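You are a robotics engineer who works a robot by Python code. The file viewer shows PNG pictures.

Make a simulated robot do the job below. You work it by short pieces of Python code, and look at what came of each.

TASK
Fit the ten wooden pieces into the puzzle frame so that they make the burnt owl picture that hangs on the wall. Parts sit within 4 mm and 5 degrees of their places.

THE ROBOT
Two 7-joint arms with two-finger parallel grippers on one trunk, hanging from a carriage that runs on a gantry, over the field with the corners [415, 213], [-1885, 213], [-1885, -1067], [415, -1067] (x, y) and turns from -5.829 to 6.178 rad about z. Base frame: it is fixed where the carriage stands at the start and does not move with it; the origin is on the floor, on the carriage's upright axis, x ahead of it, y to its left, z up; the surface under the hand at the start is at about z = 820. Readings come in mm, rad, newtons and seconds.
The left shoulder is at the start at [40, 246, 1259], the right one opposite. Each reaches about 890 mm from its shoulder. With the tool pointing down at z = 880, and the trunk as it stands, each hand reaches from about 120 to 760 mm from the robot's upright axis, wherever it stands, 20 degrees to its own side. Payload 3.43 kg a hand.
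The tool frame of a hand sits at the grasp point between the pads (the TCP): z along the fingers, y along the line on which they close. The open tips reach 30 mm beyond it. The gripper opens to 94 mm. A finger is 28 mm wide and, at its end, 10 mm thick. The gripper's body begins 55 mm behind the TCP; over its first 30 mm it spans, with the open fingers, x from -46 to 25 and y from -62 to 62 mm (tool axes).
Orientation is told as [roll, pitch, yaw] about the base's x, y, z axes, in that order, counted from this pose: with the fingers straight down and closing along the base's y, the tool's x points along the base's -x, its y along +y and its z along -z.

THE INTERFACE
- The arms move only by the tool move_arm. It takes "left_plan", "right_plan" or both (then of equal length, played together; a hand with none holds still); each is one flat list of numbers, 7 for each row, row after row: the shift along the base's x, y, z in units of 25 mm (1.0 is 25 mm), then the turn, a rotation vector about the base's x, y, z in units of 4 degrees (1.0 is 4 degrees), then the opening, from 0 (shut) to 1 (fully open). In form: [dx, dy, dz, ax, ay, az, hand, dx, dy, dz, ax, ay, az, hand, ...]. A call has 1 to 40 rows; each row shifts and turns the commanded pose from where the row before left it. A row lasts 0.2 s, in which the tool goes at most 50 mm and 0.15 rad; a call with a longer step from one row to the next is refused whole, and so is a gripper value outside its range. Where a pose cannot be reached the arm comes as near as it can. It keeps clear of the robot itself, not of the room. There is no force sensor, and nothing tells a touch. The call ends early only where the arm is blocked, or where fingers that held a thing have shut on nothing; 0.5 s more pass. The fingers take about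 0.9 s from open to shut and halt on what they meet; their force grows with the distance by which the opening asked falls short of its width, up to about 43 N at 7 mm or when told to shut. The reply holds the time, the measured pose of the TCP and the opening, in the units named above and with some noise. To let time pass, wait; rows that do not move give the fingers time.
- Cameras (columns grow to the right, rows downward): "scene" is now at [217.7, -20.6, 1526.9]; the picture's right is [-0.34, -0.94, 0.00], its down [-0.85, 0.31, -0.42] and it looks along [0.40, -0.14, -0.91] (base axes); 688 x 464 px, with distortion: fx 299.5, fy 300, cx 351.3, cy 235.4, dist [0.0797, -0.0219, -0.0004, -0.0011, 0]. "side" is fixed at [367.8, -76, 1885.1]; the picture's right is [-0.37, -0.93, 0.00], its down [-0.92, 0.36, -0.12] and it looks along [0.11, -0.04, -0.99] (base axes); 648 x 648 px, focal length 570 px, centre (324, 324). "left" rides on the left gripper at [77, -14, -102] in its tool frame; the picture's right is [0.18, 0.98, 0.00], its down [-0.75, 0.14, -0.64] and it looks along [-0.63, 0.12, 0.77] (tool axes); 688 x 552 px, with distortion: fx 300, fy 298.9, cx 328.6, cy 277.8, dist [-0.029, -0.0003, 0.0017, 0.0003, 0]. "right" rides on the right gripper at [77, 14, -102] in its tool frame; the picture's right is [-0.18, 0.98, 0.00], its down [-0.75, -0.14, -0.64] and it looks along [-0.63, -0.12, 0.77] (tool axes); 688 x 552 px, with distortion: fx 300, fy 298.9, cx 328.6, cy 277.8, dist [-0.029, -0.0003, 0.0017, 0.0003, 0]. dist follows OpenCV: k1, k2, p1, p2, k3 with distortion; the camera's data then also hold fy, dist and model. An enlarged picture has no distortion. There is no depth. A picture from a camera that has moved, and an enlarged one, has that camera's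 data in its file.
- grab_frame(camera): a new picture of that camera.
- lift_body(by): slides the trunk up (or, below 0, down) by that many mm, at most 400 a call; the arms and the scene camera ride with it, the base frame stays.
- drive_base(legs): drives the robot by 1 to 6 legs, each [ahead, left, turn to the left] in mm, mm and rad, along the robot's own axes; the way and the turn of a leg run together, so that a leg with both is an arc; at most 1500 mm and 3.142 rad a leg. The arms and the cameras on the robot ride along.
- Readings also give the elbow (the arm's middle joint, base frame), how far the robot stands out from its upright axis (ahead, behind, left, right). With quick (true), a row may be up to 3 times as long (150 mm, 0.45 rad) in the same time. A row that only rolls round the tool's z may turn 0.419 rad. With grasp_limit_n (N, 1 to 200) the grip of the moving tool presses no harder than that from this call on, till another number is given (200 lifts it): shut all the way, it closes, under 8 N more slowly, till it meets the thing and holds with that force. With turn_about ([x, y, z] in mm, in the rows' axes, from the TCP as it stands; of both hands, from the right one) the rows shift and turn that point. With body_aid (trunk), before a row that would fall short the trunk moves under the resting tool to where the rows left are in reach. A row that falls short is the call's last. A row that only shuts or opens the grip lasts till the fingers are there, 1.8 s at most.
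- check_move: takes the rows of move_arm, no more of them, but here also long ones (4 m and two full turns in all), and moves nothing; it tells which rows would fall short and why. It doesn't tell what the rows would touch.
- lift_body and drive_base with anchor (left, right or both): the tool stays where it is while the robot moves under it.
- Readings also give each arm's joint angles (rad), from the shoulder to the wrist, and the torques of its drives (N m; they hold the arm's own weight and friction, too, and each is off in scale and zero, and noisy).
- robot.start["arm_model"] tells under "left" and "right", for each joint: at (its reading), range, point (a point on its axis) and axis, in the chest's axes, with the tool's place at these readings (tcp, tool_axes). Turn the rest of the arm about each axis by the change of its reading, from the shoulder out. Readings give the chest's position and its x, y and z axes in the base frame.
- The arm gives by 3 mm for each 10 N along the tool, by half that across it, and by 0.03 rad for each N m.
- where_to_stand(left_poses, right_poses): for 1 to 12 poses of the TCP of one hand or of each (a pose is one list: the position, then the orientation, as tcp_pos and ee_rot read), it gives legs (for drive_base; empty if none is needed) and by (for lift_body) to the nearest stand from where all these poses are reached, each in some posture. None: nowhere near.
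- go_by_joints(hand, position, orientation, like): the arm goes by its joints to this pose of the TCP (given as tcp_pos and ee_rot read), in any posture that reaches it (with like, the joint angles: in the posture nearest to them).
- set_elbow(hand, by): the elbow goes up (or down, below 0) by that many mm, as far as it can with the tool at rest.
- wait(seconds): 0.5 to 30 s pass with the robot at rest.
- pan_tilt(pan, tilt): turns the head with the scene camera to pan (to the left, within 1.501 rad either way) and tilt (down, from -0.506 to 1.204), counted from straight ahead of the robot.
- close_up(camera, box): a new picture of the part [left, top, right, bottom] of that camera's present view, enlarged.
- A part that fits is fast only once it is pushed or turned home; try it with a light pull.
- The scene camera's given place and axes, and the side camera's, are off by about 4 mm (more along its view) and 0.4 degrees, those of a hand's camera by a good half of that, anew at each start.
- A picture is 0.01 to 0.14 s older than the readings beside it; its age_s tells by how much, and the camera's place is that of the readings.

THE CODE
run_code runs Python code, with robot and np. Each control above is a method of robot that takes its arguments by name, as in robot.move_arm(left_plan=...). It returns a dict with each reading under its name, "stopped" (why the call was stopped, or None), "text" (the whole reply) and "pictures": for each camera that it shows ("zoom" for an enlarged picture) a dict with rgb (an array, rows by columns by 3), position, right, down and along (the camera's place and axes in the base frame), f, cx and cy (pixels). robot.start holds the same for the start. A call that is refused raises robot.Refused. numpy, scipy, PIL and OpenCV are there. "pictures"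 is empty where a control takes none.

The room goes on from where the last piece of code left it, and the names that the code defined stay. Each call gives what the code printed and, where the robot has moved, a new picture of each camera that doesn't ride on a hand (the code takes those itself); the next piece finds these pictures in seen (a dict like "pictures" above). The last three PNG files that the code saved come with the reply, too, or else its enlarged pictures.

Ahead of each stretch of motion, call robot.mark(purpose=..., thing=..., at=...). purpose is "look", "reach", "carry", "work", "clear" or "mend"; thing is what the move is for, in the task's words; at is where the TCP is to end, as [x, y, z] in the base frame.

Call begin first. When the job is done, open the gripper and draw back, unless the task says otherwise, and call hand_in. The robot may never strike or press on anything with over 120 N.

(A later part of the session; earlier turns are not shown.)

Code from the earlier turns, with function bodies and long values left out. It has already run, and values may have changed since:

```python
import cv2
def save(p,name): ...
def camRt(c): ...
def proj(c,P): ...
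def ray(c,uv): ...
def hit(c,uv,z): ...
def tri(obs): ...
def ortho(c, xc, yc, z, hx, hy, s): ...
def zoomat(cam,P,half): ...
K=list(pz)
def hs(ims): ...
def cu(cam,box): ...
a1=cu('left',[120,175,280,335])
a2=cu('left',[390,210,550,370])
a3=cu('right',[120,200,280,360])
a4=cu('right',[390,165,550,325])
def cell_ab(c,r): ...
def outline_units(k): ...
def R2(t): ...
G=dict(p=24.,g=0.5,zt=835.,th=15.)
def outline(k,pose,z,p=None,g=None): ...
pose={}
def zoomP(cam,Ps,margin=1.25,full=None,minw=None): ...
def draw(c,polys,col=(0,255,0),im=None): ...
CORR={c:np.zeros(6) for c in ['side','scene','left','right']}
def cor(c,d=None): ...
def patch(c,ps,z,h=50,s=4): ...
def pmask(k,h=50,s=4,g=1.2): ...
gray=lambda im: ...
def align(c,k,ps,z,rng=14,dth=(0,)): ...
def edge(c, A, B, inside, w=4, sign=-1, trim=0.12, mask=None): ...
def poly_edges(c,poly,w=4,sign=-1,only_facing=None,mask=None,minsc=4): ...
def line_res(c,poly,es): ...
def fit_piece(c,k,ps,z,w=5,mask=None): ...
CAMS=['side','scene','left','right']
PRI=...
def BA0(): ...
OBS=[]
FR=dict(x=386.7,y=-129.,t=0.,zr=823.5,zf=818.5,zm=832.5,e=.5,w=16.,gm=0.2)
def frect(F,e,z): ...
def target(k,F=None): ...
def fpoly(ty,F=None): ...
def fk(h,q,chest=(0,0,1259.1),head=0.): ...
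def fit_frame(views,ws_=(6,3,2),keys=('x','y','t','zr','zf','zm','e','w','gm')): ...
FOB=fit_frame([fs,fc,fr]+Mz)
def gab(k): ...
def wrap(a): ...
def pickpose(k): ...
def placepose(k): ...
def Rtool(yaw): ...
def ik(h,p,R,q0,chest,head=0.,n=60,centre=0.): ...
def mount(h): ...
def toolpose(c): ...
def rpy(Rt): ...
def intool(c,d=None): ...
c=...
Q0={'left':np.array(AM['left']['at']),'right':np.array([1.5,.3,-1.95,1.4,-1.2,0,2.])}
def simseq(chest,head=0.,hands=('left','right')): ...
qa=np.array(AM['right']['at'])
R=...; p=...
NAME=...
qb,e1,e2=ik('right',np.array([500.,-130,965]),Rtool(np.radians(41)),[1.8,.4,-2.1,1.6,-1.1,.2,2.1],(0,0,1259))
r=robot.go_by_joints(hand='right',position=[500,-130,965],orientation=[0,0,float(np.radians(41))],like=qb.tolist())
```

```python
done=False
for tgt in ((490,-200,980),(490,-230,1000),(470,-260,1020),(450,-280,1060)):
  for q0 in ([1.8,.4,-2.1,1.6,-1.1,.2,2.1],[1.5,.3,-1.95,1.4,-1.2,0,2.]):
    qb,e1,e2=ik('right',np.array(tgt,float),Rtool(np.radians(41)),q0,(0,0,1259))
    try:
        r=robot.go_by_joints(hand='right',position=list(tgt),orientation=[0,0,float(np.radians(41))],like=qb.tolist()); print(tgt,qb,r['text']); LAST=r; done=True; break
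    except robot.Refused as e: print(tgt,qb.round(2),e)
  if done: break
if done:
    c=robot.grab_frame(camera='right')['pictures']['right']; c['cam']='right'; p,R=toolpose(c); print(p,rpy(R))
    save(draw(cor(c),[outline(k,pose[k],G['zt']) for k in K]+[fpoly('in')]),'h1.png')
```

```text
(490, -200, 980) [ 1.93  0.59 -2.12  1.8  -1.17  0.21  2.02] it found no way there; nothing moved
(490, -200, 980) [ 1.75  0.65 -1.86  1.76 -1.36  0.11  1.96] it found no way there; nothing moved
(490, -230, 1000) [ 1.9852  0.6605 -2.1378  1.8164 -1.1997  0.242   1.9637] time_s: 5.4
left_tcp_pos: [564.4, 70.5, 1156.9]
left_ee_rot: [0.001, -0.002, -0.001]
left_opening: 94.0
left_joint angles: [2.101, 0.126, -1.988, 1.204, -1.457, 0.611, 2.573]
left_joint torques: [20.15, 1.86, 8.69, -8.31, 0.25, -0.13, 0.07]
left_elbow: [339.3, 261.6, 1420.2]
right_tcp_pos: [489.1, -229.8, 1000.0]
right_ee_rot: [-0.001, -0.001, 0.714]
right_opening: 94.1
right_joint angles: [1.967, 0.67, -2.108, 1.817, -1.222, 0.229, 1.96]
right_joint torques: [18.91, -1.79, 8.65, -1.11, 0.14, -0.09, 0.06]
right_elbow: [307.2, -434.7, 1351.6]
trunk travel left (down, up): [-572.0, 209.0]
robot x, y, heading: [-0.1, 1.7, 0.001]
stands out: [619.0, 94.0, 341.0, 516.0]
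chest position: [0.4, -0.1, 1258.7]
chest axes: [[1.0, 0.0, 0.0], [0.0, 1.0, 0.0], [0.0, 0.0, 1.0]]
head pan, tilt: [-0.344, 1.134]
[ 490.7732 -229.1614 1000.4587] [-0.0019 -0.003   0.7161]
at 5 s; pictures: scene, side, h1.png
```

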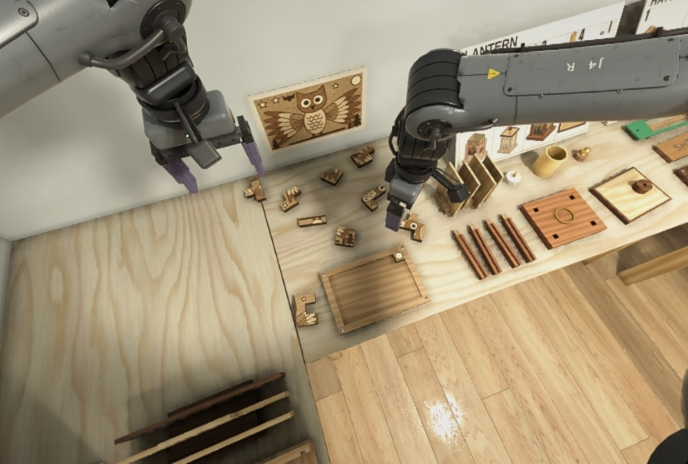

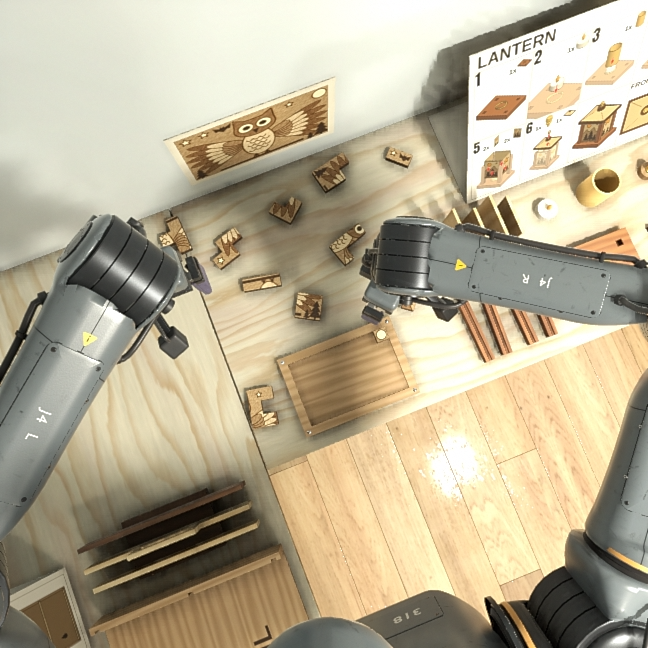

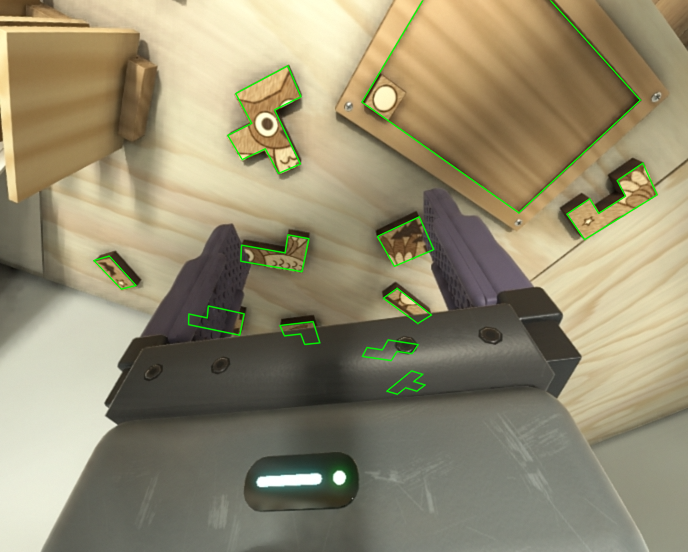

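```python
from scipy.sparse import lil_matrix
def stn(c): return (c['cam'],)+tuple(np.round(c['position'],1))+tuple(np.round(c['along'],4))+tuple(np.round(c['right'],4))
ALL=[(c,k,ty,es) for c,k,ty,es in OBS if es]+[(c,'frame',t,es) for c,t,es in FOB if es]
FING=[(a1,-1,94.0,[(473,72),(475,244)]),(a2,1,94.0,[(219,68),(152,210)]),(a3,-1,94.1,[(458,84),(522,225)]),(a4,1,94.1,[(183,93)])]
G.update(dl=.7,hw=13.6,zf_=29.8,p=24.)
ST={}
def fullcor(c): return cor(c,CORR[c['cam']]+ST.get(stn(c),0))
def hull_mask(c,boxes):
    m=np.zeros(c['rgb'].shape[:2],np.uint8)
    for (x0,x1,y0,y1,z0,z1) in boxes:
        P=np.array([[x,y,z] for x in (x0,x1) for y in (y0,y1) for z in (z0,z1)],float)
        cv2.fillConvexPoly(m,cv2.convexHull(np.int32(np.clip(proj(c,P),-30000,30000))),1)
    return m>0
def handmask(c,w):
    b=[(-26,26,-66,66,-62,-52)]
    for s in (-1,1): b+=[(-15,15,s*(w/2-.8),s*(w/2+11),10,30.8),(-15.5,15.5,s*(w/2-2),s*(w/2+16),-55,14)]
    m=hull_mask(intool(c),b)
    v,u=np.mgrid[0:m.shape[0]:4,0:m.shape[1]:4]; P=hit(intool(c),np.stack([u,v],-1).astype(float),-53)
    return m|(cv2.resize(np.uint8(P[...,0]<15),m.shape[::-1])>0)
def frame_obs(c,cc,w,mask=None,types=('in','out','moon')):
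    o=[]
    for t,sg,ms_ in (('in',1,2),('out',-1,3),('moon',-1,4)):
        if t in types:
            es=poly_edges(cc,fpoly(t),w,sg,mask=mask,minsc=ms_)
            if es: o.append((c,'frame',t,es))
    return o
def BA(sp=.15,sr=.0004,verbose=True):
    sts=sorted({stn(o[0]) for o in ALL if o[0]['cam']!='side'})
    gk=['g','zt','th','gb','dl','hw','zf_']; fk_=['x','y','t','zr','zf','zm','e','w','gm']
    blocks=[(c,CORR[c]) for c in CAMS]+[('G',[G[k] for k in gk]),('F',[FR[k] for k in fk_])]+[(('p',k),pose[k]) for k in K]+[(s,ST.get(s,np.zeros(6))) for s in sts]
    sl={};n=0
    for k,v in blocks: sl[k]=slice(n,n+len(v)); n+=len(v)
    x=np.concatenate([v for k,v in blocks]).astype(float)
    terms=[]
    def mk(c,k,ty,es):
        s=stn(c); dep=[c['cam']]+([s] if s in sl else [])+(['F'] if k=='frame' else ['G',('p',k)])
        sig=max(.4,.06*c['f']/(c['position'][2]-830))*(1.5 if ty in('in','out','floor') else 1)
        def f(x):
            cc=cor(c,x[sl[c['cam']]]+(x[sl[s]] if s in sl else 0)); g=dict(zip(gk,x[sl['G']]))
            if k=='frame': poly=fpoly(ty,dict(zip(fk_,x[sl['F']])))
            else: poly=outline(k,x[sl[('p',k)]],g['zt'],24,g['g']) if ty=='top' else outline(k,x[sl[('p',k)]],g['zt']-g['th'],24,g['gb'])
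            return line_res(cc,poly,es)/sig
        return f,dep,True
    terms=[mk(*o) for o in ALL]
    def mf(c,s,w,uv):
        def f(x):
            g=dict(zip(gk,x[sl['G']])); P=np.array([[g['hw'],s*(w/2+g['dl']),g['zf_']],[-g['hw'],s*(w/2+g['dl']),g['zf_']]])[:len(uv)]
            return (proj(intool(c,x[sl[c['cam']]]),P)-np.array(uv)-.5).ravel()/(c['f']/700)
        return f,[c['cam'],'G'],True
    terms+=[mf(*o) for o in FING]
    terms+=[((lambda x,c=c:x[sl[c]]/PRI[c]),[c],False) for c in CAMS]
    terms+=[((lambda x,s=s:x[sl[s]]/np.r_[[sp]*3,[sr]*3]),[s],False) for s in sts]
    terms.append(((lambda x:(x[sl['G']][4:]-[.7,13.6,29.8])/[.5,.4,.25]),['G'],False))
    for it in range(6):
        H=np.eye(n)*1e-6;b=np.zeros(n);rs=[]
        for f,dep,rob in terms:
            r=f(x); idx=np.concatenate([np.arange(n)[sl[d]] for d in dep]); J=np.zeros((len(r),len(idx)))
            for j,i in enumerate(idx):
                x2=x.copy();x2[i]+=1e-6;J[:,j]=(f(x2)-r)/1e-6
            w=1/(1+(r/1.5)**2) if rob and it>0 else np.ones(len(r))
            H[np.ix_(idx,idx)]+=J.T@(J*w[:,None]); b[idx]+=J.T@(r*w)
            if rob: rs+=list(r)
        x-=np.linalg.solve(H,b)
    sd=np.sqrt(np.diag(np.linalg.inv(H)))
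    for c in CAMS: CORR[c]=x[sl[c]].copy(); print(c,CORR[c][:3].round(2),np.degrees(CORR[c][3:]).round(2),sd[sl[c]][:3].round(2))
    G.update(zip(gk,x[sl['G']]));FR.update(zip(fk_,x[sl['F']]))
    for k in K: pose[k]=x[sl[('p',k)]].copy()
    for s in sts:
        ST[s]=x[sl[s]].copy()
        if verbose: print('  ',s[0],np.round(s[1:4]),ST[s][:3].round(2),(ST[s][3:]*1000).round(2))
    print('med',np.median(np.abs(rs)).round(2),'p90',np.percentile(np.abs(rs),90).round(2),{k:round(float(v),2) for k,v in G.items()},'sd zt',sd[sl['G']][1].round(2))
    print({k:round(float(v),4 if k=='t' else 2) for k,v in FR.items()})
def observe(cam,ks,w=None,frame=False,add=True,show=False):
    full=robot.grab_frame(camera=cam)['pictures'][cam]; full['cam']=cam; ims=[]
    for k in ks:
        c=zoomP(cam,outline(k,pose[k],G['zt']),full=cor(full)); cc=fullcor(c); m=handmask(c,w) if w else None
        ps,sc=align(cc,k,pose[k],G['zt'],rng=6); ps,es,rms=fit_piece(cc,k,ps,G['zt'],mask=m,w=6)
        print(cam,k,round(float(sc),2),(ps-pose[k])[:2].round(2),np.degrees(ps[2]-pose[k][2]).round(2),len(es),rms.round(2))
        if add and sc>.7 and es: ALL.append((c,k,'top',es))
        ims.append(draw(cc,[outline(k,ps,G['zt'])]))
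    if frame:
        for P in frame:
            c=zoomP(cam,P,full=cor(full),margin=1.1); cc=fullcor(c); m=handmask(c,w) if w else None
            o=frame_obs(c,cc,7,m); 
            for oo in o: print(cam,oo[2],[e[0] for e in oo[3]],line_res(cc,fpoly(oo[2]),oo[3]).round(1))
            if add: ALL.extend(o)
            ims.append(draw(cc,[fpoly(t) for t in ('in','out','moon')]))
    return ims
BA()
ims=observe('right',['F','L','O','U','I2','I3'],94.1,frame=[fpoly('moon')])
BA()
```

```text
side [-0.37 -0.35  1.88] [-0.3   0.03  0.05] [1.19 1.1  0.97]
scene [ 0.66 -4.22 -2.17] [-0.01  0.57 -0.49] [0.65 0.5  1.02]
left [-2.32 -4.32  2.79] [0.13 0.11 0.05] [0.16 0.27 1.04]
right [-0.31 -0.75 -1.45] [-0.06  0.19  0.23] [0.24 0.29 1.06]
   left [ 489.   56. 1259.] [0.1  0.08 0.03] [ 0.16 -0.11 -0.01]
   right [ 292. -373. 1164.] [-0.12 -0.06 -0.01] [-0.07  0.17  0.12]
   scene [ 218.  -21. 1527.] [ 0.   -0.01 -0.  ] [-0.    0.04 -0.04]
med 0.36 p90 1.1 {'p': 24.0, 'g': 0.76, 'zt': 831.56, 'th': 13.94, 'gb': 0.52, 'dl': 0.17, 'hw': 13.57, 'zf_': 29.73} sd zt 0.97
{'x': 386.35, 'y': -130.48, 't': 0.0006, 'zr': 830.19, 'zf': 825.53, 'zm': 839.62, 'e': 0.41, 'w': 15.46, 'gm': 0.78}
right F 0.98 [1.31 1.21] 0.19 10 0.46
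right L 0.9 [1.57 1.66] 0.25 5 0.35
right O 0.93 [0.99 1.49] 0.09 4 0.32
right U 0.99 [0.5  1.31] -0.06 6 0.16
right I2 0.98 [2.37 1.44] 0.05 2 0.2
right I3 0.8 [1.09 1.84] -0.03 3 0.06
side [-0.03  1.07  0.51] [-0.35  0.07 -0.02] [0.99 0.92 0.75]
scene [ 0.26 -3.84 -3.68] [-0.05  0.56 -0.57] [0.55 0.46 0.75]
left [-2.12 -4.18  1.2 ] [ 0.21  0.14 -0.  ] [0.15 0.26 0.72]
right [ 0.05 -0.72 -3.16] [-0.1   0.24  0.1 ] [0.15 0.28 0.71]
   left [ 489.   56. 1259.] [0.21 0.2  0.02] [ 0.3  -0.24 -0.02]
   right [ 292. -373. 1164.] [-0.02  0.1   0.08] [ 0.3  -0.36  0.71]
   right [ 423. -269. 1102.] [-0.03 -0.32 -0.11] [-0.56  0.47 -0.69]
   scene [ 218.  -21. 1527.] [ 0.   -0.01 -0.  ] [-0.    0.04 -0.04]
med 0.38 p90 1.16 {'p': 24.0, 'g': 0.77, 'zt': 833.14, 'th': 13.95, 'gb': 0.53, 'dl': 0.51, 'hw': 13.89, 'zf_': 29.75} sd zt 0.69
{'x': 385.86, 'y': -129.78, 't': -0.001, 'zr': 831.7, 'zf': 827.03, 'zm': 841.12, 'e': 0.4, 'w': 15.46, 'gm': 0.78}
at 5 s; pictures: 130_zoom.png, 131_zoom.png, 132_zoom.png
```

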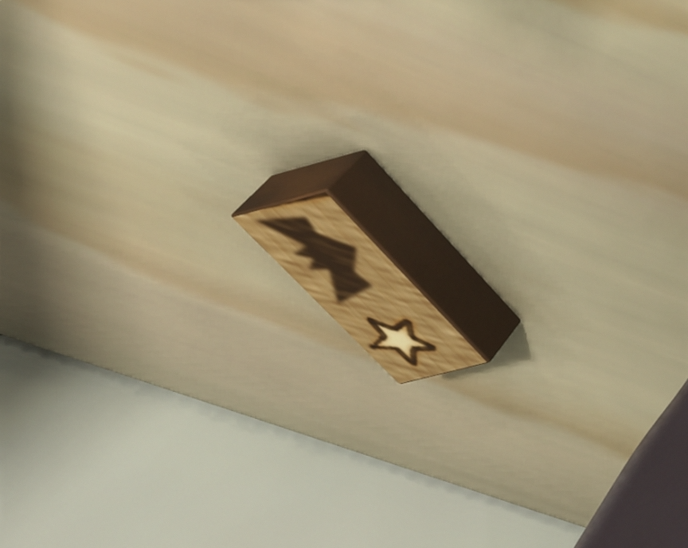

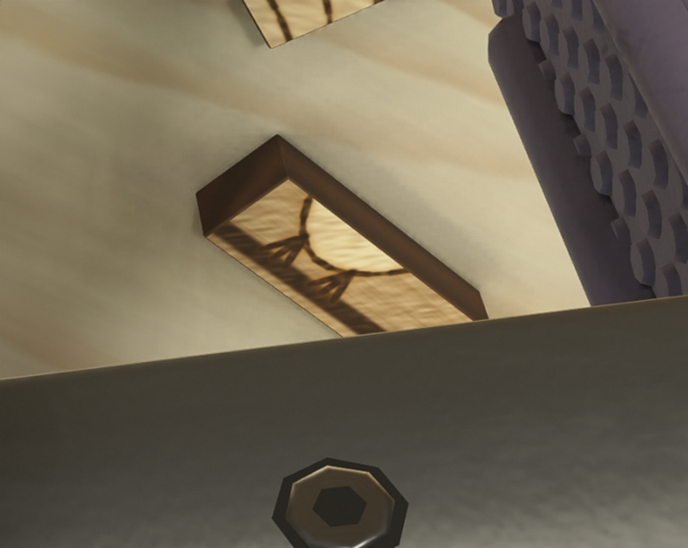

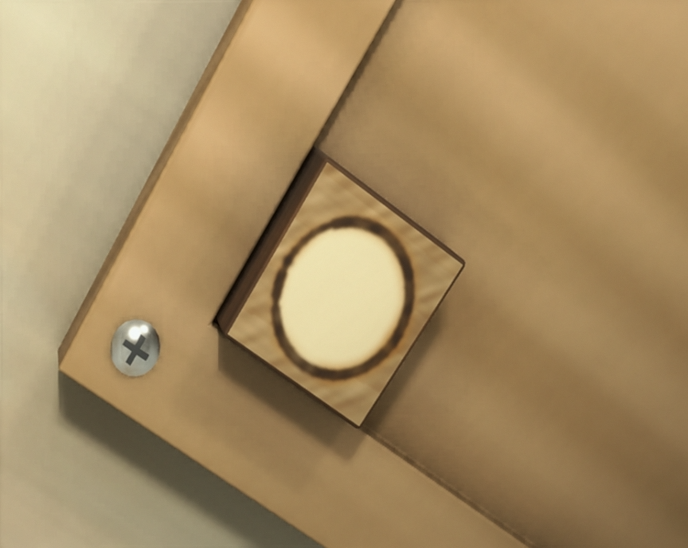

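```python
robot.mark(purpose='reach',thing=NAME['V'],at=[725,-141,856])
r=robot.drive_base(legs=[[170,-110,0]]); print(r['text']); LAST=r
def grab(cam):
    c=robot.grab_frame(camera=cam)['pictures'][cam]; c['cam']=cam; return c
for h in ('left','right'):
    p,R=toolpose(grab(h)); print(h,p,rpy(R))
```

```text
time_s: 7.2
left_tcp_pos: [735.1, -41.3, 1157.2]
left_ee_rot: [0.0, 0.002, -0.005]
left_opening: 94.0
left_joint angles: [2.101, 0.126, -1.988, 1.204, -1.457, 0.611, 2.573]
left_joint torques: [20.7, 1.83, 8.61, -8.54, 0.36, -0.17, 0.06]
left_elbow: [510.9, 153.1, 1421.0]
right_tcp_pos: [658.6, -341.9, 999.9]
right_ee_rot: [0.001, 0.001, 0.712]
right_opening: 94.1
right_joint angles: [1.965, 0.668, -2.108, 1.812, -1.223, 0.232, 1.957]
right_joint torques: [18.48, -2.02, 8.2, -1.35, 0.01, 0.08, -0.01]
right_elbow: [472.4, -549.1, 1356.4]
trunk travel left (down, up): [-572.0, 209.0]
robot x, y, heading: [165.8, -109.9, -0.005]
stands out: [619.0, 94.0, 341.0, 516.0]
chest position: [168.4, -110.3, 1258.8]
chest axes: [[1.0, -0.0031, 0.0002], [0.0031, 1.0, -0.0001], [-0.0002, 0.0001, 1.0]]
head pan, tilt: [-0.344, 1.134]
left [ 735.426   -41.1676 1157.6468] [ 0.0009 -0.0017 -0.0033]
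right [ 659.7475 -342.494  1001.0363] [-0.0008 -0.0003  0.7096]
at 7 s; pictures: scene, side
```

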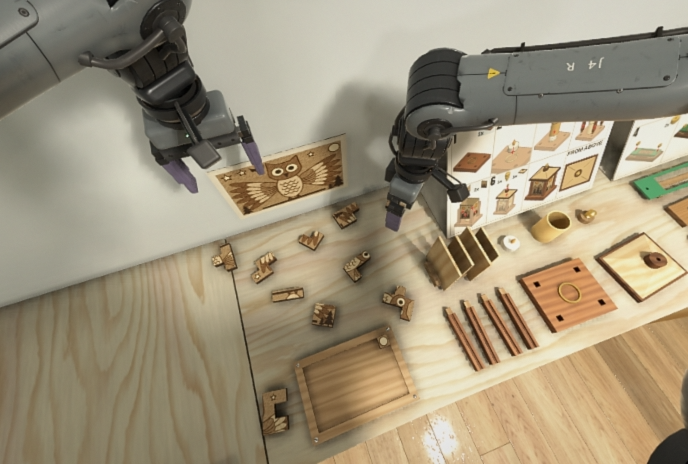

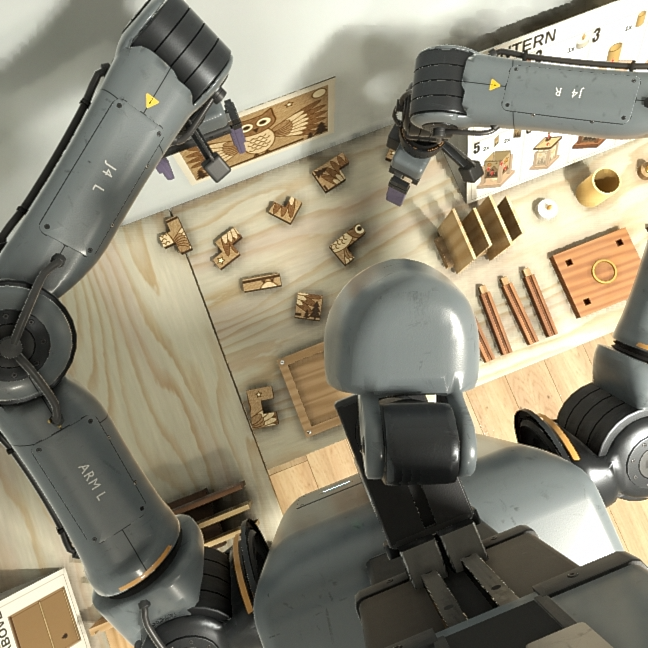

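```python
def fpts(a0,a1,b0,b1): return np.array([[FR['x']+a,FR['y']+b,FR['zr']] for a in (a0,a1) for b in (b0,b1)])
ims=observe('scene',['U','O','F','L','I3','S','T','V','P'])
BA(.5,.002)
ims=observe('scene',[],frame=[fpts(-80,80,-115,0),fpts(-80,80,0,115)])
BA(.5,.002)
save(hs([grab('left'),grab('right')]),'h2.png')
CMD={'left':dict(p=np.array([735.2,-41.2,1157.3]),y=-0.004,o=94.),'right':dict(p=np.array([659.2,-342.2,1000.3]),y=0.711,o=94.)}
def smooth(x): x=np.clip(x,0,1); return x*x*(3-2*x)
def curve(pts,rad=40):
    pts=[np.array(p,float) for p in pts]; out=[pts[0]]
    for i in range(1,len(pts)-1):
        a,b,c=pts[i-1:i+2]; la,lc=np.linalg.norm(a-b),np.linalg.norm(c-b)
        ra=min(rad,la*.5);rc=min(rad,lc*.5); A=b+(a-b)/la*ra;C=b+(c-b)/lc*rc
        out+=[(1-t)**2*A+2*t*(1-t)*b+t*t*C for t in np.linspace(0,1,15)]
    out=np.array(out+[pts[-1]]); s=np.r_[0,np.cumsum(np.linalg.norm(np.diff(out,axis=0),axis=1))]
    return out,s
def trap(u,a):
    u=np.clip(u,0,1); v=1/(1-a)
    return np.where(u<a,v*u*u/(2*a),np.where(u>1-a,1-v*(1-u)**2/(2*a),v*(u-a/2)))
def traj(h,N,pts,yaw=None,o=None,yspan=(0,1),ospan=(0,1),rad=40,tspan=(0,1)):
    C=CMD[h]; P,s=curve([C['p']]+list(pts),rad); u=np.clip((np.arange(N+1)/N-tspan[0])/(tspan[1]-tspan[0]),0,1)
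    d=trap(u,.35)*s[-1]; X=np.stack([np.interp(d,s,P[:,i]) for i in range(3)],1)
    yaw=C['y'] if yaw is None else yaw; o=C['o'] if o is None else o
    Y=C['y']+(yaw-C['y'])*trap((u-yspan[0])/(yspan[1]-yspan[0]),.12)
    O=np.where(u>ospan[0],o,C['o']); O[-1]=o
    return X,Y,O
def rows(X,Y,O,tilt=None):
    n=len(X)-1; T=np.zeros((n,2))
    if tilt is not None: T[:]=np.degrees(tilt)/4/n
    return np.c_[np.diff(X,axis=0)/25,T,np.degrees(np.diff(Y))/4,np.clip(O[1:]/94,0,1)]
def go(spec,check=False,N=None,vmax=44,**kw):
    global LAST
    tl={h:sp.pop('tilt',None) for h,sp in spec.items()}
    for n in ([N] if N else range(2,41)):
        T={h:traj(h,n,**sp) for h,sp in spec.items()}
        if all(np.linalg.norm(np.diff(X,axis=0),axis=1).max()<=vmax and np.abs(np.diff(Y)).max()<=.146 for X,Y,O in T.values()): break
    else: raise Exception('too long')
    a={h+'_plan':rows(*T[h],tl[h]).ravel().tolist() for h in T}
    ck=robot.check_move(**a)['text']
    if check or 'every row' not in ck:
        print(n,ck)
        if check: return T
        raise Exception(ck)
    r=robot.move_arm(**a,**kw); LAST=r
    for h,(X,Y,O) in T.items():
        CMD[h].update(p=X[-1],y=Y[-1],o=O[-1]); print(h,n,'cmd',X[-1].round(2),round(wrap(Y[-1]),4),'read',r[h+'_tcp_pos'],r[h+'_ee_rot'],r[h+'_opening'],r[h+'_joint angles'],r[h+'_elbow'])
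    print('t',r['time_s'],'chest',r['chest position'],'stopped',r['stopped'])
    if r['stopped']: raise Exception(r['text'])
    return r
aV,yV=pickpose('V');aT,yT=pickpose('T')
spec=lambda:{'left':dict(pts=[[725,60,1020],[*aT,900]],yaw=yT,o=38,rad=80),'right':dict(pts=[[*aV,935],[*aV,888]],yaw=yV,o=62,tspan=(.15,1))}
T=go(spec(),check=True); print(np.c_[T['left'][0],T['right'][0]].round())
```

```text
scene U 0.99 [ 0.18 -0.13] -0.01 8 0.43
scene O 0.97 [ 0.05 -0.09] 0.06 4 0.11
scene F 0.9 [0.03 0.12] -0.06 10 0.23
scene L 0.97 [ 0.01 -0.03] 0.01 6 0.2
scene I3 0.99 [ 0.15 -0.15] -0.05 4 0.13
scene S 0.99 [ 0.01 -0.08] -0.07 8 0.39
scene T 0.99 [-0.01 -0.17] -0.02 8 0.18
scene V 0.95 [-0.07  0.16] -0.01 5 0.18
scene P 0.8 [-0.12 -0.  ] -0.25 5 0.3
side [-0.4  -0.16 -0.04] [-0.28  0.04  0.02] [1.03 0.96 1.04]
scene [ 0.15 -4.39 -4.2 ] [-0.    0.52 -0.49] [0.7  0.61 1.11]
left [-2.18 -3.8   1.46] [-0.02  0.18  0.03] [0.28 0.36 1.04]
right [-0.07 -0.5  -3.35] [-0.04  0.19  0.1 ] [0.25 0.33 1.06]
   left [ 489.   56. 1259.] [ 0.53  0.58 -0.04] [ 2.12 -0.89 -0.21]
   right [ 292. -373. 1164.] [-0.12  0.06  0.08] [-0.5   0.47  1.92]
   right [ 423. -269. 1102.] [-0.13 -0.78 -0.06] [-1.31  0.86 -0.47]
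   scene [ 218.  -21. 1527.] [0.17 0.02 0.1 ] [-0.04  0.65 -0.64]
   scene [ 387. -132. 1527.] [-0.16 -0.14 -0.13] [ 0.03  0.32 -0.27]
med 0.34 p90 1.14 {'p': 24.0, 'g': 0.76, 'zt': 833.06, 'th': 13.94, 'gb': 0.51, 'dl': 0.57, 'hw': 13.7, 'zf_': 29.77} sd zt 0.97
{'x': 385.73, 'y': -130.02, 't': 0.0001, 'zr': 831.63, 'zf': 826.96, 'zm': 841.07, 'e': 0.43, 'w': 15.47, 'gm': 0.77}
scene in [0, 1, 2, 3] [-0.  -0.   0.3  0.5  0.2  0.3 -0.1 -0.6]
scene out [0, 1, 2, 3] [ 0.2  0.2  0.7  0.8 -0.3 -0.5  0.2  0.1]
scene moon [0, 1, 2, 3] [-0. -0.  0.  0. -0. -0.  0. -0.]
scene in [0, 1, 2, 3] [ 0.  -0.   0.2  0.3  0.3  0.3 -0.1 -0.4]
scene out [0, 1, 2, 3] [-0.  -0.   0.5  0.5 -0.3 -0.4  0.3  0.2]
scene moon [0, 1, 2, 3] [-0.   0.  -0.   0.   0.2  0.2  0.3  0.2]
side [-0.3  -0.09  0.06] [-0.28  0.05  0.02] [1.02 0.95 1.04]
scene [ 0.23 -4.28 -4.12] [-0.01  0.53 -0.49] [0.69 0.6  1.11]
left [-2.19 -3.81  1.47] [-0.01  0.17  0.03] [0.28 0.36 1.04]
right [-0.06 -0.49 -3.35] [-0.04  0.19  0.1 ] [0.25 0.33 1.06]
   left [ 489.   56. 1259.] [ 0.52  0.56 -0.04] [ 2.1  -0.87 -0.2 ]
   right [ 292. -373. 1164.] [-0.11  0.09  0.05] [-0.48  0.49  1.96]
   right [ 423. -269. 1102.] [-0.13 -0.79 -0.03] [-1.29  0.83 -0.48]
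   scene [ 218.  -21. 1527.] [ 0.15 -0.04  0.1 ] [ 0.02  0.63 -0.63]
   scene [ 387. -132. 1527.] [-0.15 -0.08 -0.13] [-0.04  0.36 -0.29]
med 0.33 p90 1.11 {'p': 24.0, 'g': 0.76, 'zt': 833.07, 'th': 13.94, 'gb': 0.51, 'dl': 0.57, 'hw': 13.7, 'zf_': 29.77} sd zt 0.97
{'x': 385.72, 'y': -130.02, 't': 0.0003, 'zr': 831.65, 'zf': 826.98, 'zm': 841.08, 'e': 0.43, 'w': 15.48, 'gm': 0.77}
11 every row is in reach
[[ 735.  -41. 1157.  659. -342. 1000.]
 [ 735.  -38. 1153.  659. -342. 1000.]
 [ 734.  -29. 1141.  659. -341. 1000.]
 [ 732.  -13. 1120.  663. -331.  997.]
 [ 730.    8. 1090.  670. -310.  990.]
 [ 728.   31. 1057.  680. -276.  979.]
 [ 726.   49. 1021.  693. -237.  966.]
 [ 725.   61.  983.  705. -198.  953.]
 [ 725.   65.  947.  717. -161.  939.]
 [ 725.   67.  921.  723. -143.  914.]
 [ 725.   68.  905.  723. -143.  895.]
 [ 725.   68.  900.  723. -143.  888.]]
at 7 s; pictures: scene, side, h2.png
```

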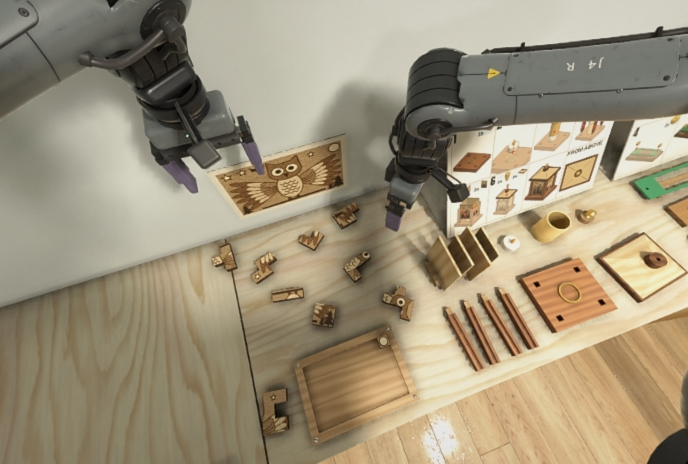

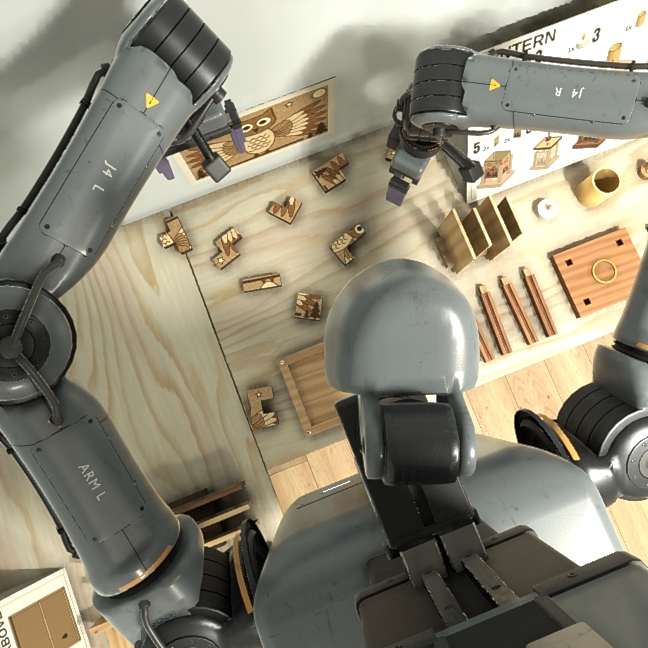

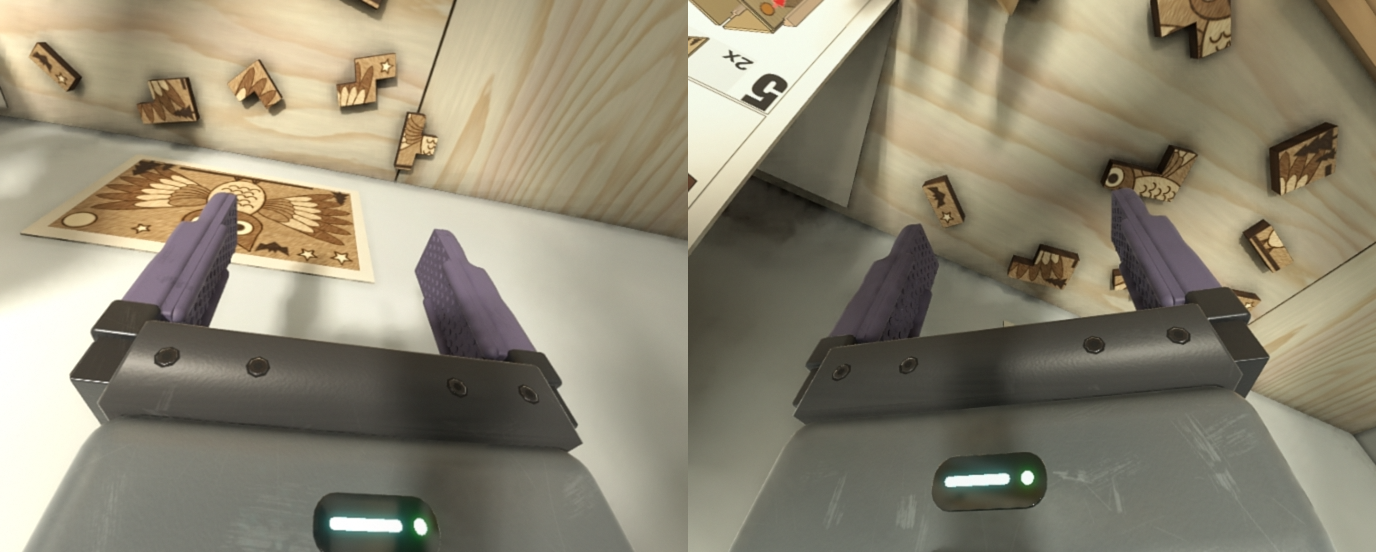

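```python
ims=observe('left',['I2','P','V','S','T'],94.)+observe('right',['I2','P','O','I3','F'],94.)
robot.mark(purpose='reach',thing=NAME['V'],at=[*aV.round(1).tolist(),856])
r=go(spec(),vmax=36)
print(r['text'])
ims=[]
for h in ('left','right'):
    c=grab(h); p,R=toolpose(c); print(h,p,rpy(R)); ims.append(draw(cor(c),[outline(k,pose[k],G['zt']) for k in (['T','S'] if h=='left' else ['V','P','L'])]))
save(hs(ims),'h3.png')
```

```text
left I2 0.96 [-0.32 -0.18] -0.05 3 0.41
left P 0.79 [-0.13 -0.29] -0.3 5 0.53
left V 0.96 [-0.   -0.11] 0.0 6 0.3
left S 0.99 [ 0.05 -0.15] -0.06 8 0.8
left T 0.99 [ 0.18 -0.18] 0.09 8 0.2
right I2 0.96 [ 0.6  -0.65] -0.03 3 0.08
right P 0.8 [ 0.85 -0.65] -0.5 6 0.73
right O 0.98 [0.73 0.24] -0.1 4 0.44
right I3 0.99 [1.11 0.25] -0.1 3 0.15
right F 0.34 [ 0.34 -0.07] -0.08 6 0.43
left 14 cmd [724.54  68.43 900.  ] 0.0628 read [724.4, 67.8, 900.7] [0.004, 0.002, 0.062] 37.6 [1.698, 0.408, -2.107, 1.405, -1.114, 0.192, 2.642] [529.4, 245.6, 1284.6]
right 14 cmd [ 722.96 -142.53  888.  ] 0.7089 read [723.9, -143.1, 886.4] [0.001, 0.001, 0.712] 62.1 [1.641, 0.037, -2.096, 1.169, -1.108, 0.262, 2.032] [548.9, -342.4, 1268.7]
t 10.5 chest [168.8, -110.4, 1259.3] stopped None
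time_s: 10.5
left_tcp_pos: [724.4, 67.8, 900.7]
left_ee_rot: [0.004, 0.002, 0.062]
left_opening: 37.6
left_joint angles: [1.698, 0.408, -2.107, 1.405, -1.114, 0.192, 2.642]
left_joint torques: [21.44, -0.05, 10.25, -5.32, 0.23, -0.19, 0.14]
left_elbow: [529.4, 245.6, 1284.6]
right_tcp_pos: [723.9, -143.1, 886.4]
right_ee_rot: [0.001, 0.001, 0.712]
right_opening: 62.1
right_joint angles: [1.641, 0.037, -2.096, 1.169, -1.108, 0.262, 2.032]
right_joint torques: [22.47, 0.69, 7.29, -1.54, 0.12, -0.13, 0.11]
right_elbow: [548.9, -342.4, 1268.7]
left joints allow a turn about the tool's z of: [5.76, -0.524]
right joints allow a turn about the tool's z of: [1.222, -5.411]
trunk travel left (down, up): [-572.0, 209.0]
robot x, y, heading: [166.3, -110.2, -0.005]
stands out: [608.0, 94.0, 440.0, 317.0]
chest position: [168.8, -110.4, 1259.3]
chest axes: [[1.0, -0.0031, 0.0], [0.0031, 1.0, 0.0], [0.0, 0.0, 1.0]]
head pan, tilt: [-0.344, 1.134]
left [725.856   66.9792 899.8001] [ 0.004  -0.0005  0.0587]
right [ 724.2575 -141.7911  888.0208] [-0.0008 -0.0014  0.7115]
at 10 s; pictures: scene, side, h3.png
```

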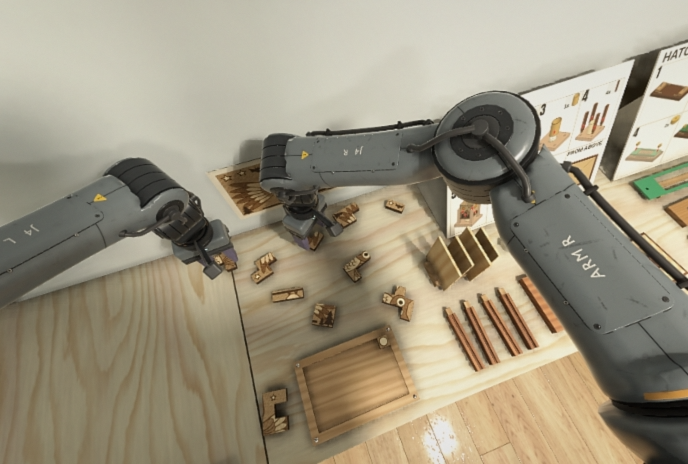

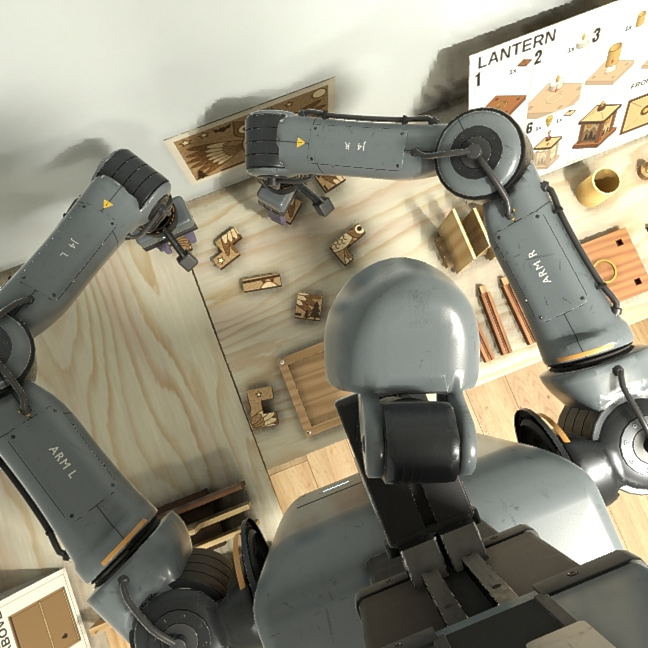

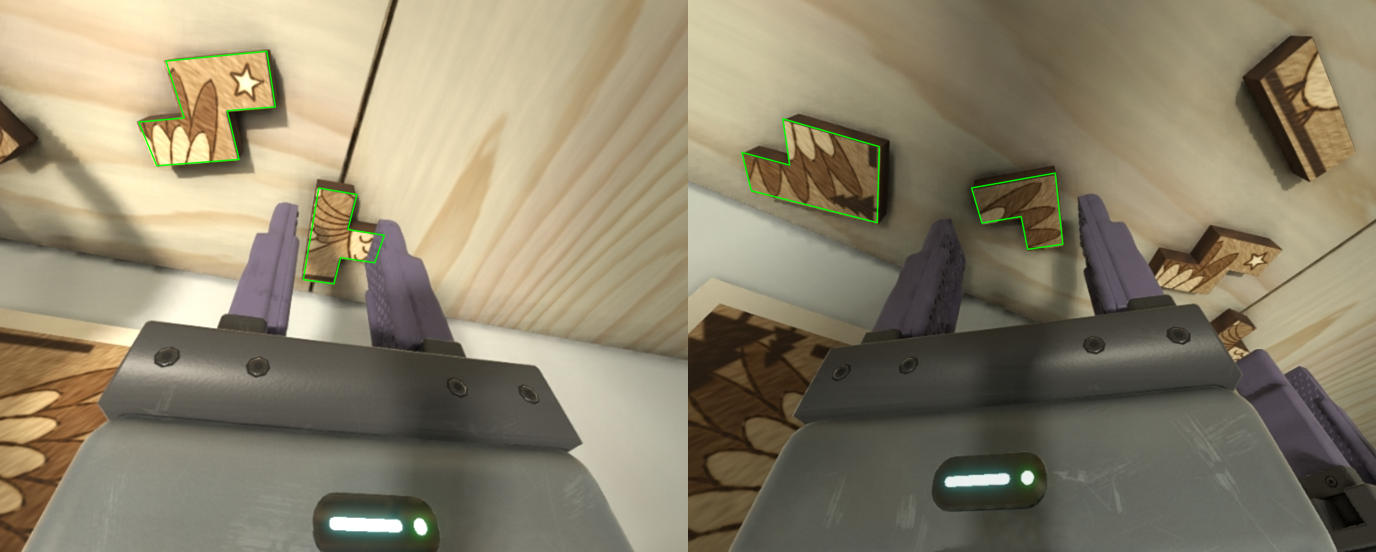

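```python
ims=observe('left',['S','T'],37.6)+observe('right',['V','P','I3','S'],62.1)
BA(.6,.002)
def tipzoom(h,w,s):
    full=intool(grab(h)); P=np.array([[x,s*(w/2+.6),29.8] for x in (13.7,-13.7)])
    c=zoomP(h,P,full=full); im=c['rgb'].copy(); uv=proj(intool(c),P); print(h,s,(uv-.5).round(1).tolist())
    cr=[]
    for u,v in uv:
        u0,v0=int(u)-30,int(v)-30; q=cv2.resize(im[v0:v0+60,u0:u0+60],None,fx=8,fy=8,interpolation=cv2.INTER_CUBIC)
        q=np.uint8(np.clip((q/255.)**.7*255,0,255)); cv2.circle(q,(int((u-u0)*8),int((v-v0)*8)),4,(0,255,0),1); cr.append(q)
    return c,np.vstack(cr),uv
TZ=[tipzoom(h,w,s) for h,w in (('left',37.6),('right',62.1)) for s in (-1,1)]
save(hs([t[1] for t in TZ]),'h4.png')
```

```text
left S 0.99 [ 0.4  -0.81] -0.03 7 0.26
left T 0.77 [ 0.54 -0.85] -0.0 7 0.23
right V 0.95 [0.79 0.94] 0.01 6 0.8
right P 0.96 [0.62 0.27] -0.46 4 1.1
right I3 0.99 [0.31 1.24] -0.01 3 0.06
right S 0.97 [0.89 1.15] 0.46 5 0.99
side [-0.07  0.04 -0.22] [-0.3   0.06  0.01] [0.87 0.91 1.  ]
scene [ 0.27 -4.32 -4.34] [-0.02  0.52 -0.5 ] [0.71 0.62 1.1 ]
left [-2.25 -3.75  1.32] [-0.02  0.15  0.05] [0.21 0.31 1.02]
right [-0.14 -0.5  -3.43] [-0.04  0.16  0.13] [0.22 0.3  1.04]
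   left [ 489.   56. 1259.] [ 0.46  0.72 -0.07] [ 2.45 -0.35 -0.51]
   left [ 650.   48. 1002.] [ 0.59  0.07 -0.08] [-0.32 -0.94  0.12]
   left [ 658.  -55. 1260.] [-0.08  0.2   0.02] [ 0.19 -0.21  0.29]
   right [ 292. -373. 1164.] [-0.06  0.24 -0.02] [-0.22  1.08  1.47]
   right [ 423. -269. 1102.] [-0.21 -0.7  -0.13] [-0.9   1.3  -0.96]
   right [ 592. -382. 1103.] [ 0.46 -0.21  0.16] [ 0.16 -0.66  1.38]
   right [ 657. -181.  990.] [-0.68 -0.6   0.04] [-1.23 -0.35 -0.16]
   scene [ 218.  -21. 1527.] [ 0.19 -0.11  0.13] [ 0.08  0.69 -0.65]
   scene [ 387. -132. 1527.] [-0.18 -0.06 -0.17] [-0.13  0.29 -0.29]
med 0.35 p90 1.21 {'p': 24.0, 'g': 0.76, 'zt': 833.31, 'th': 13.93, 'gb': 0.5, 'dl': 0.61, 'hw': 13.71, 'zf_': 29.77} sd zt 0.93
{'x': 385.83, 'y': -130.11, 't': 0.0002, 'zr': 831.89, 'zf': 827.22, 'zm': 841.32, 'e': 0.43, 'w': 15.48, 'gm': 0.77}
left -1 [[366.2, 139.1], [328.9, 420.3]]
left 1 [[387.4, 143.0], [300.1, 407.9]]
right -1 [[302.1, 152.0], [395.6, 406.8]]
right 1 [[335.6, 136.9], [352.4, 417.0]]
at 10 s; pictures: h4.png
```

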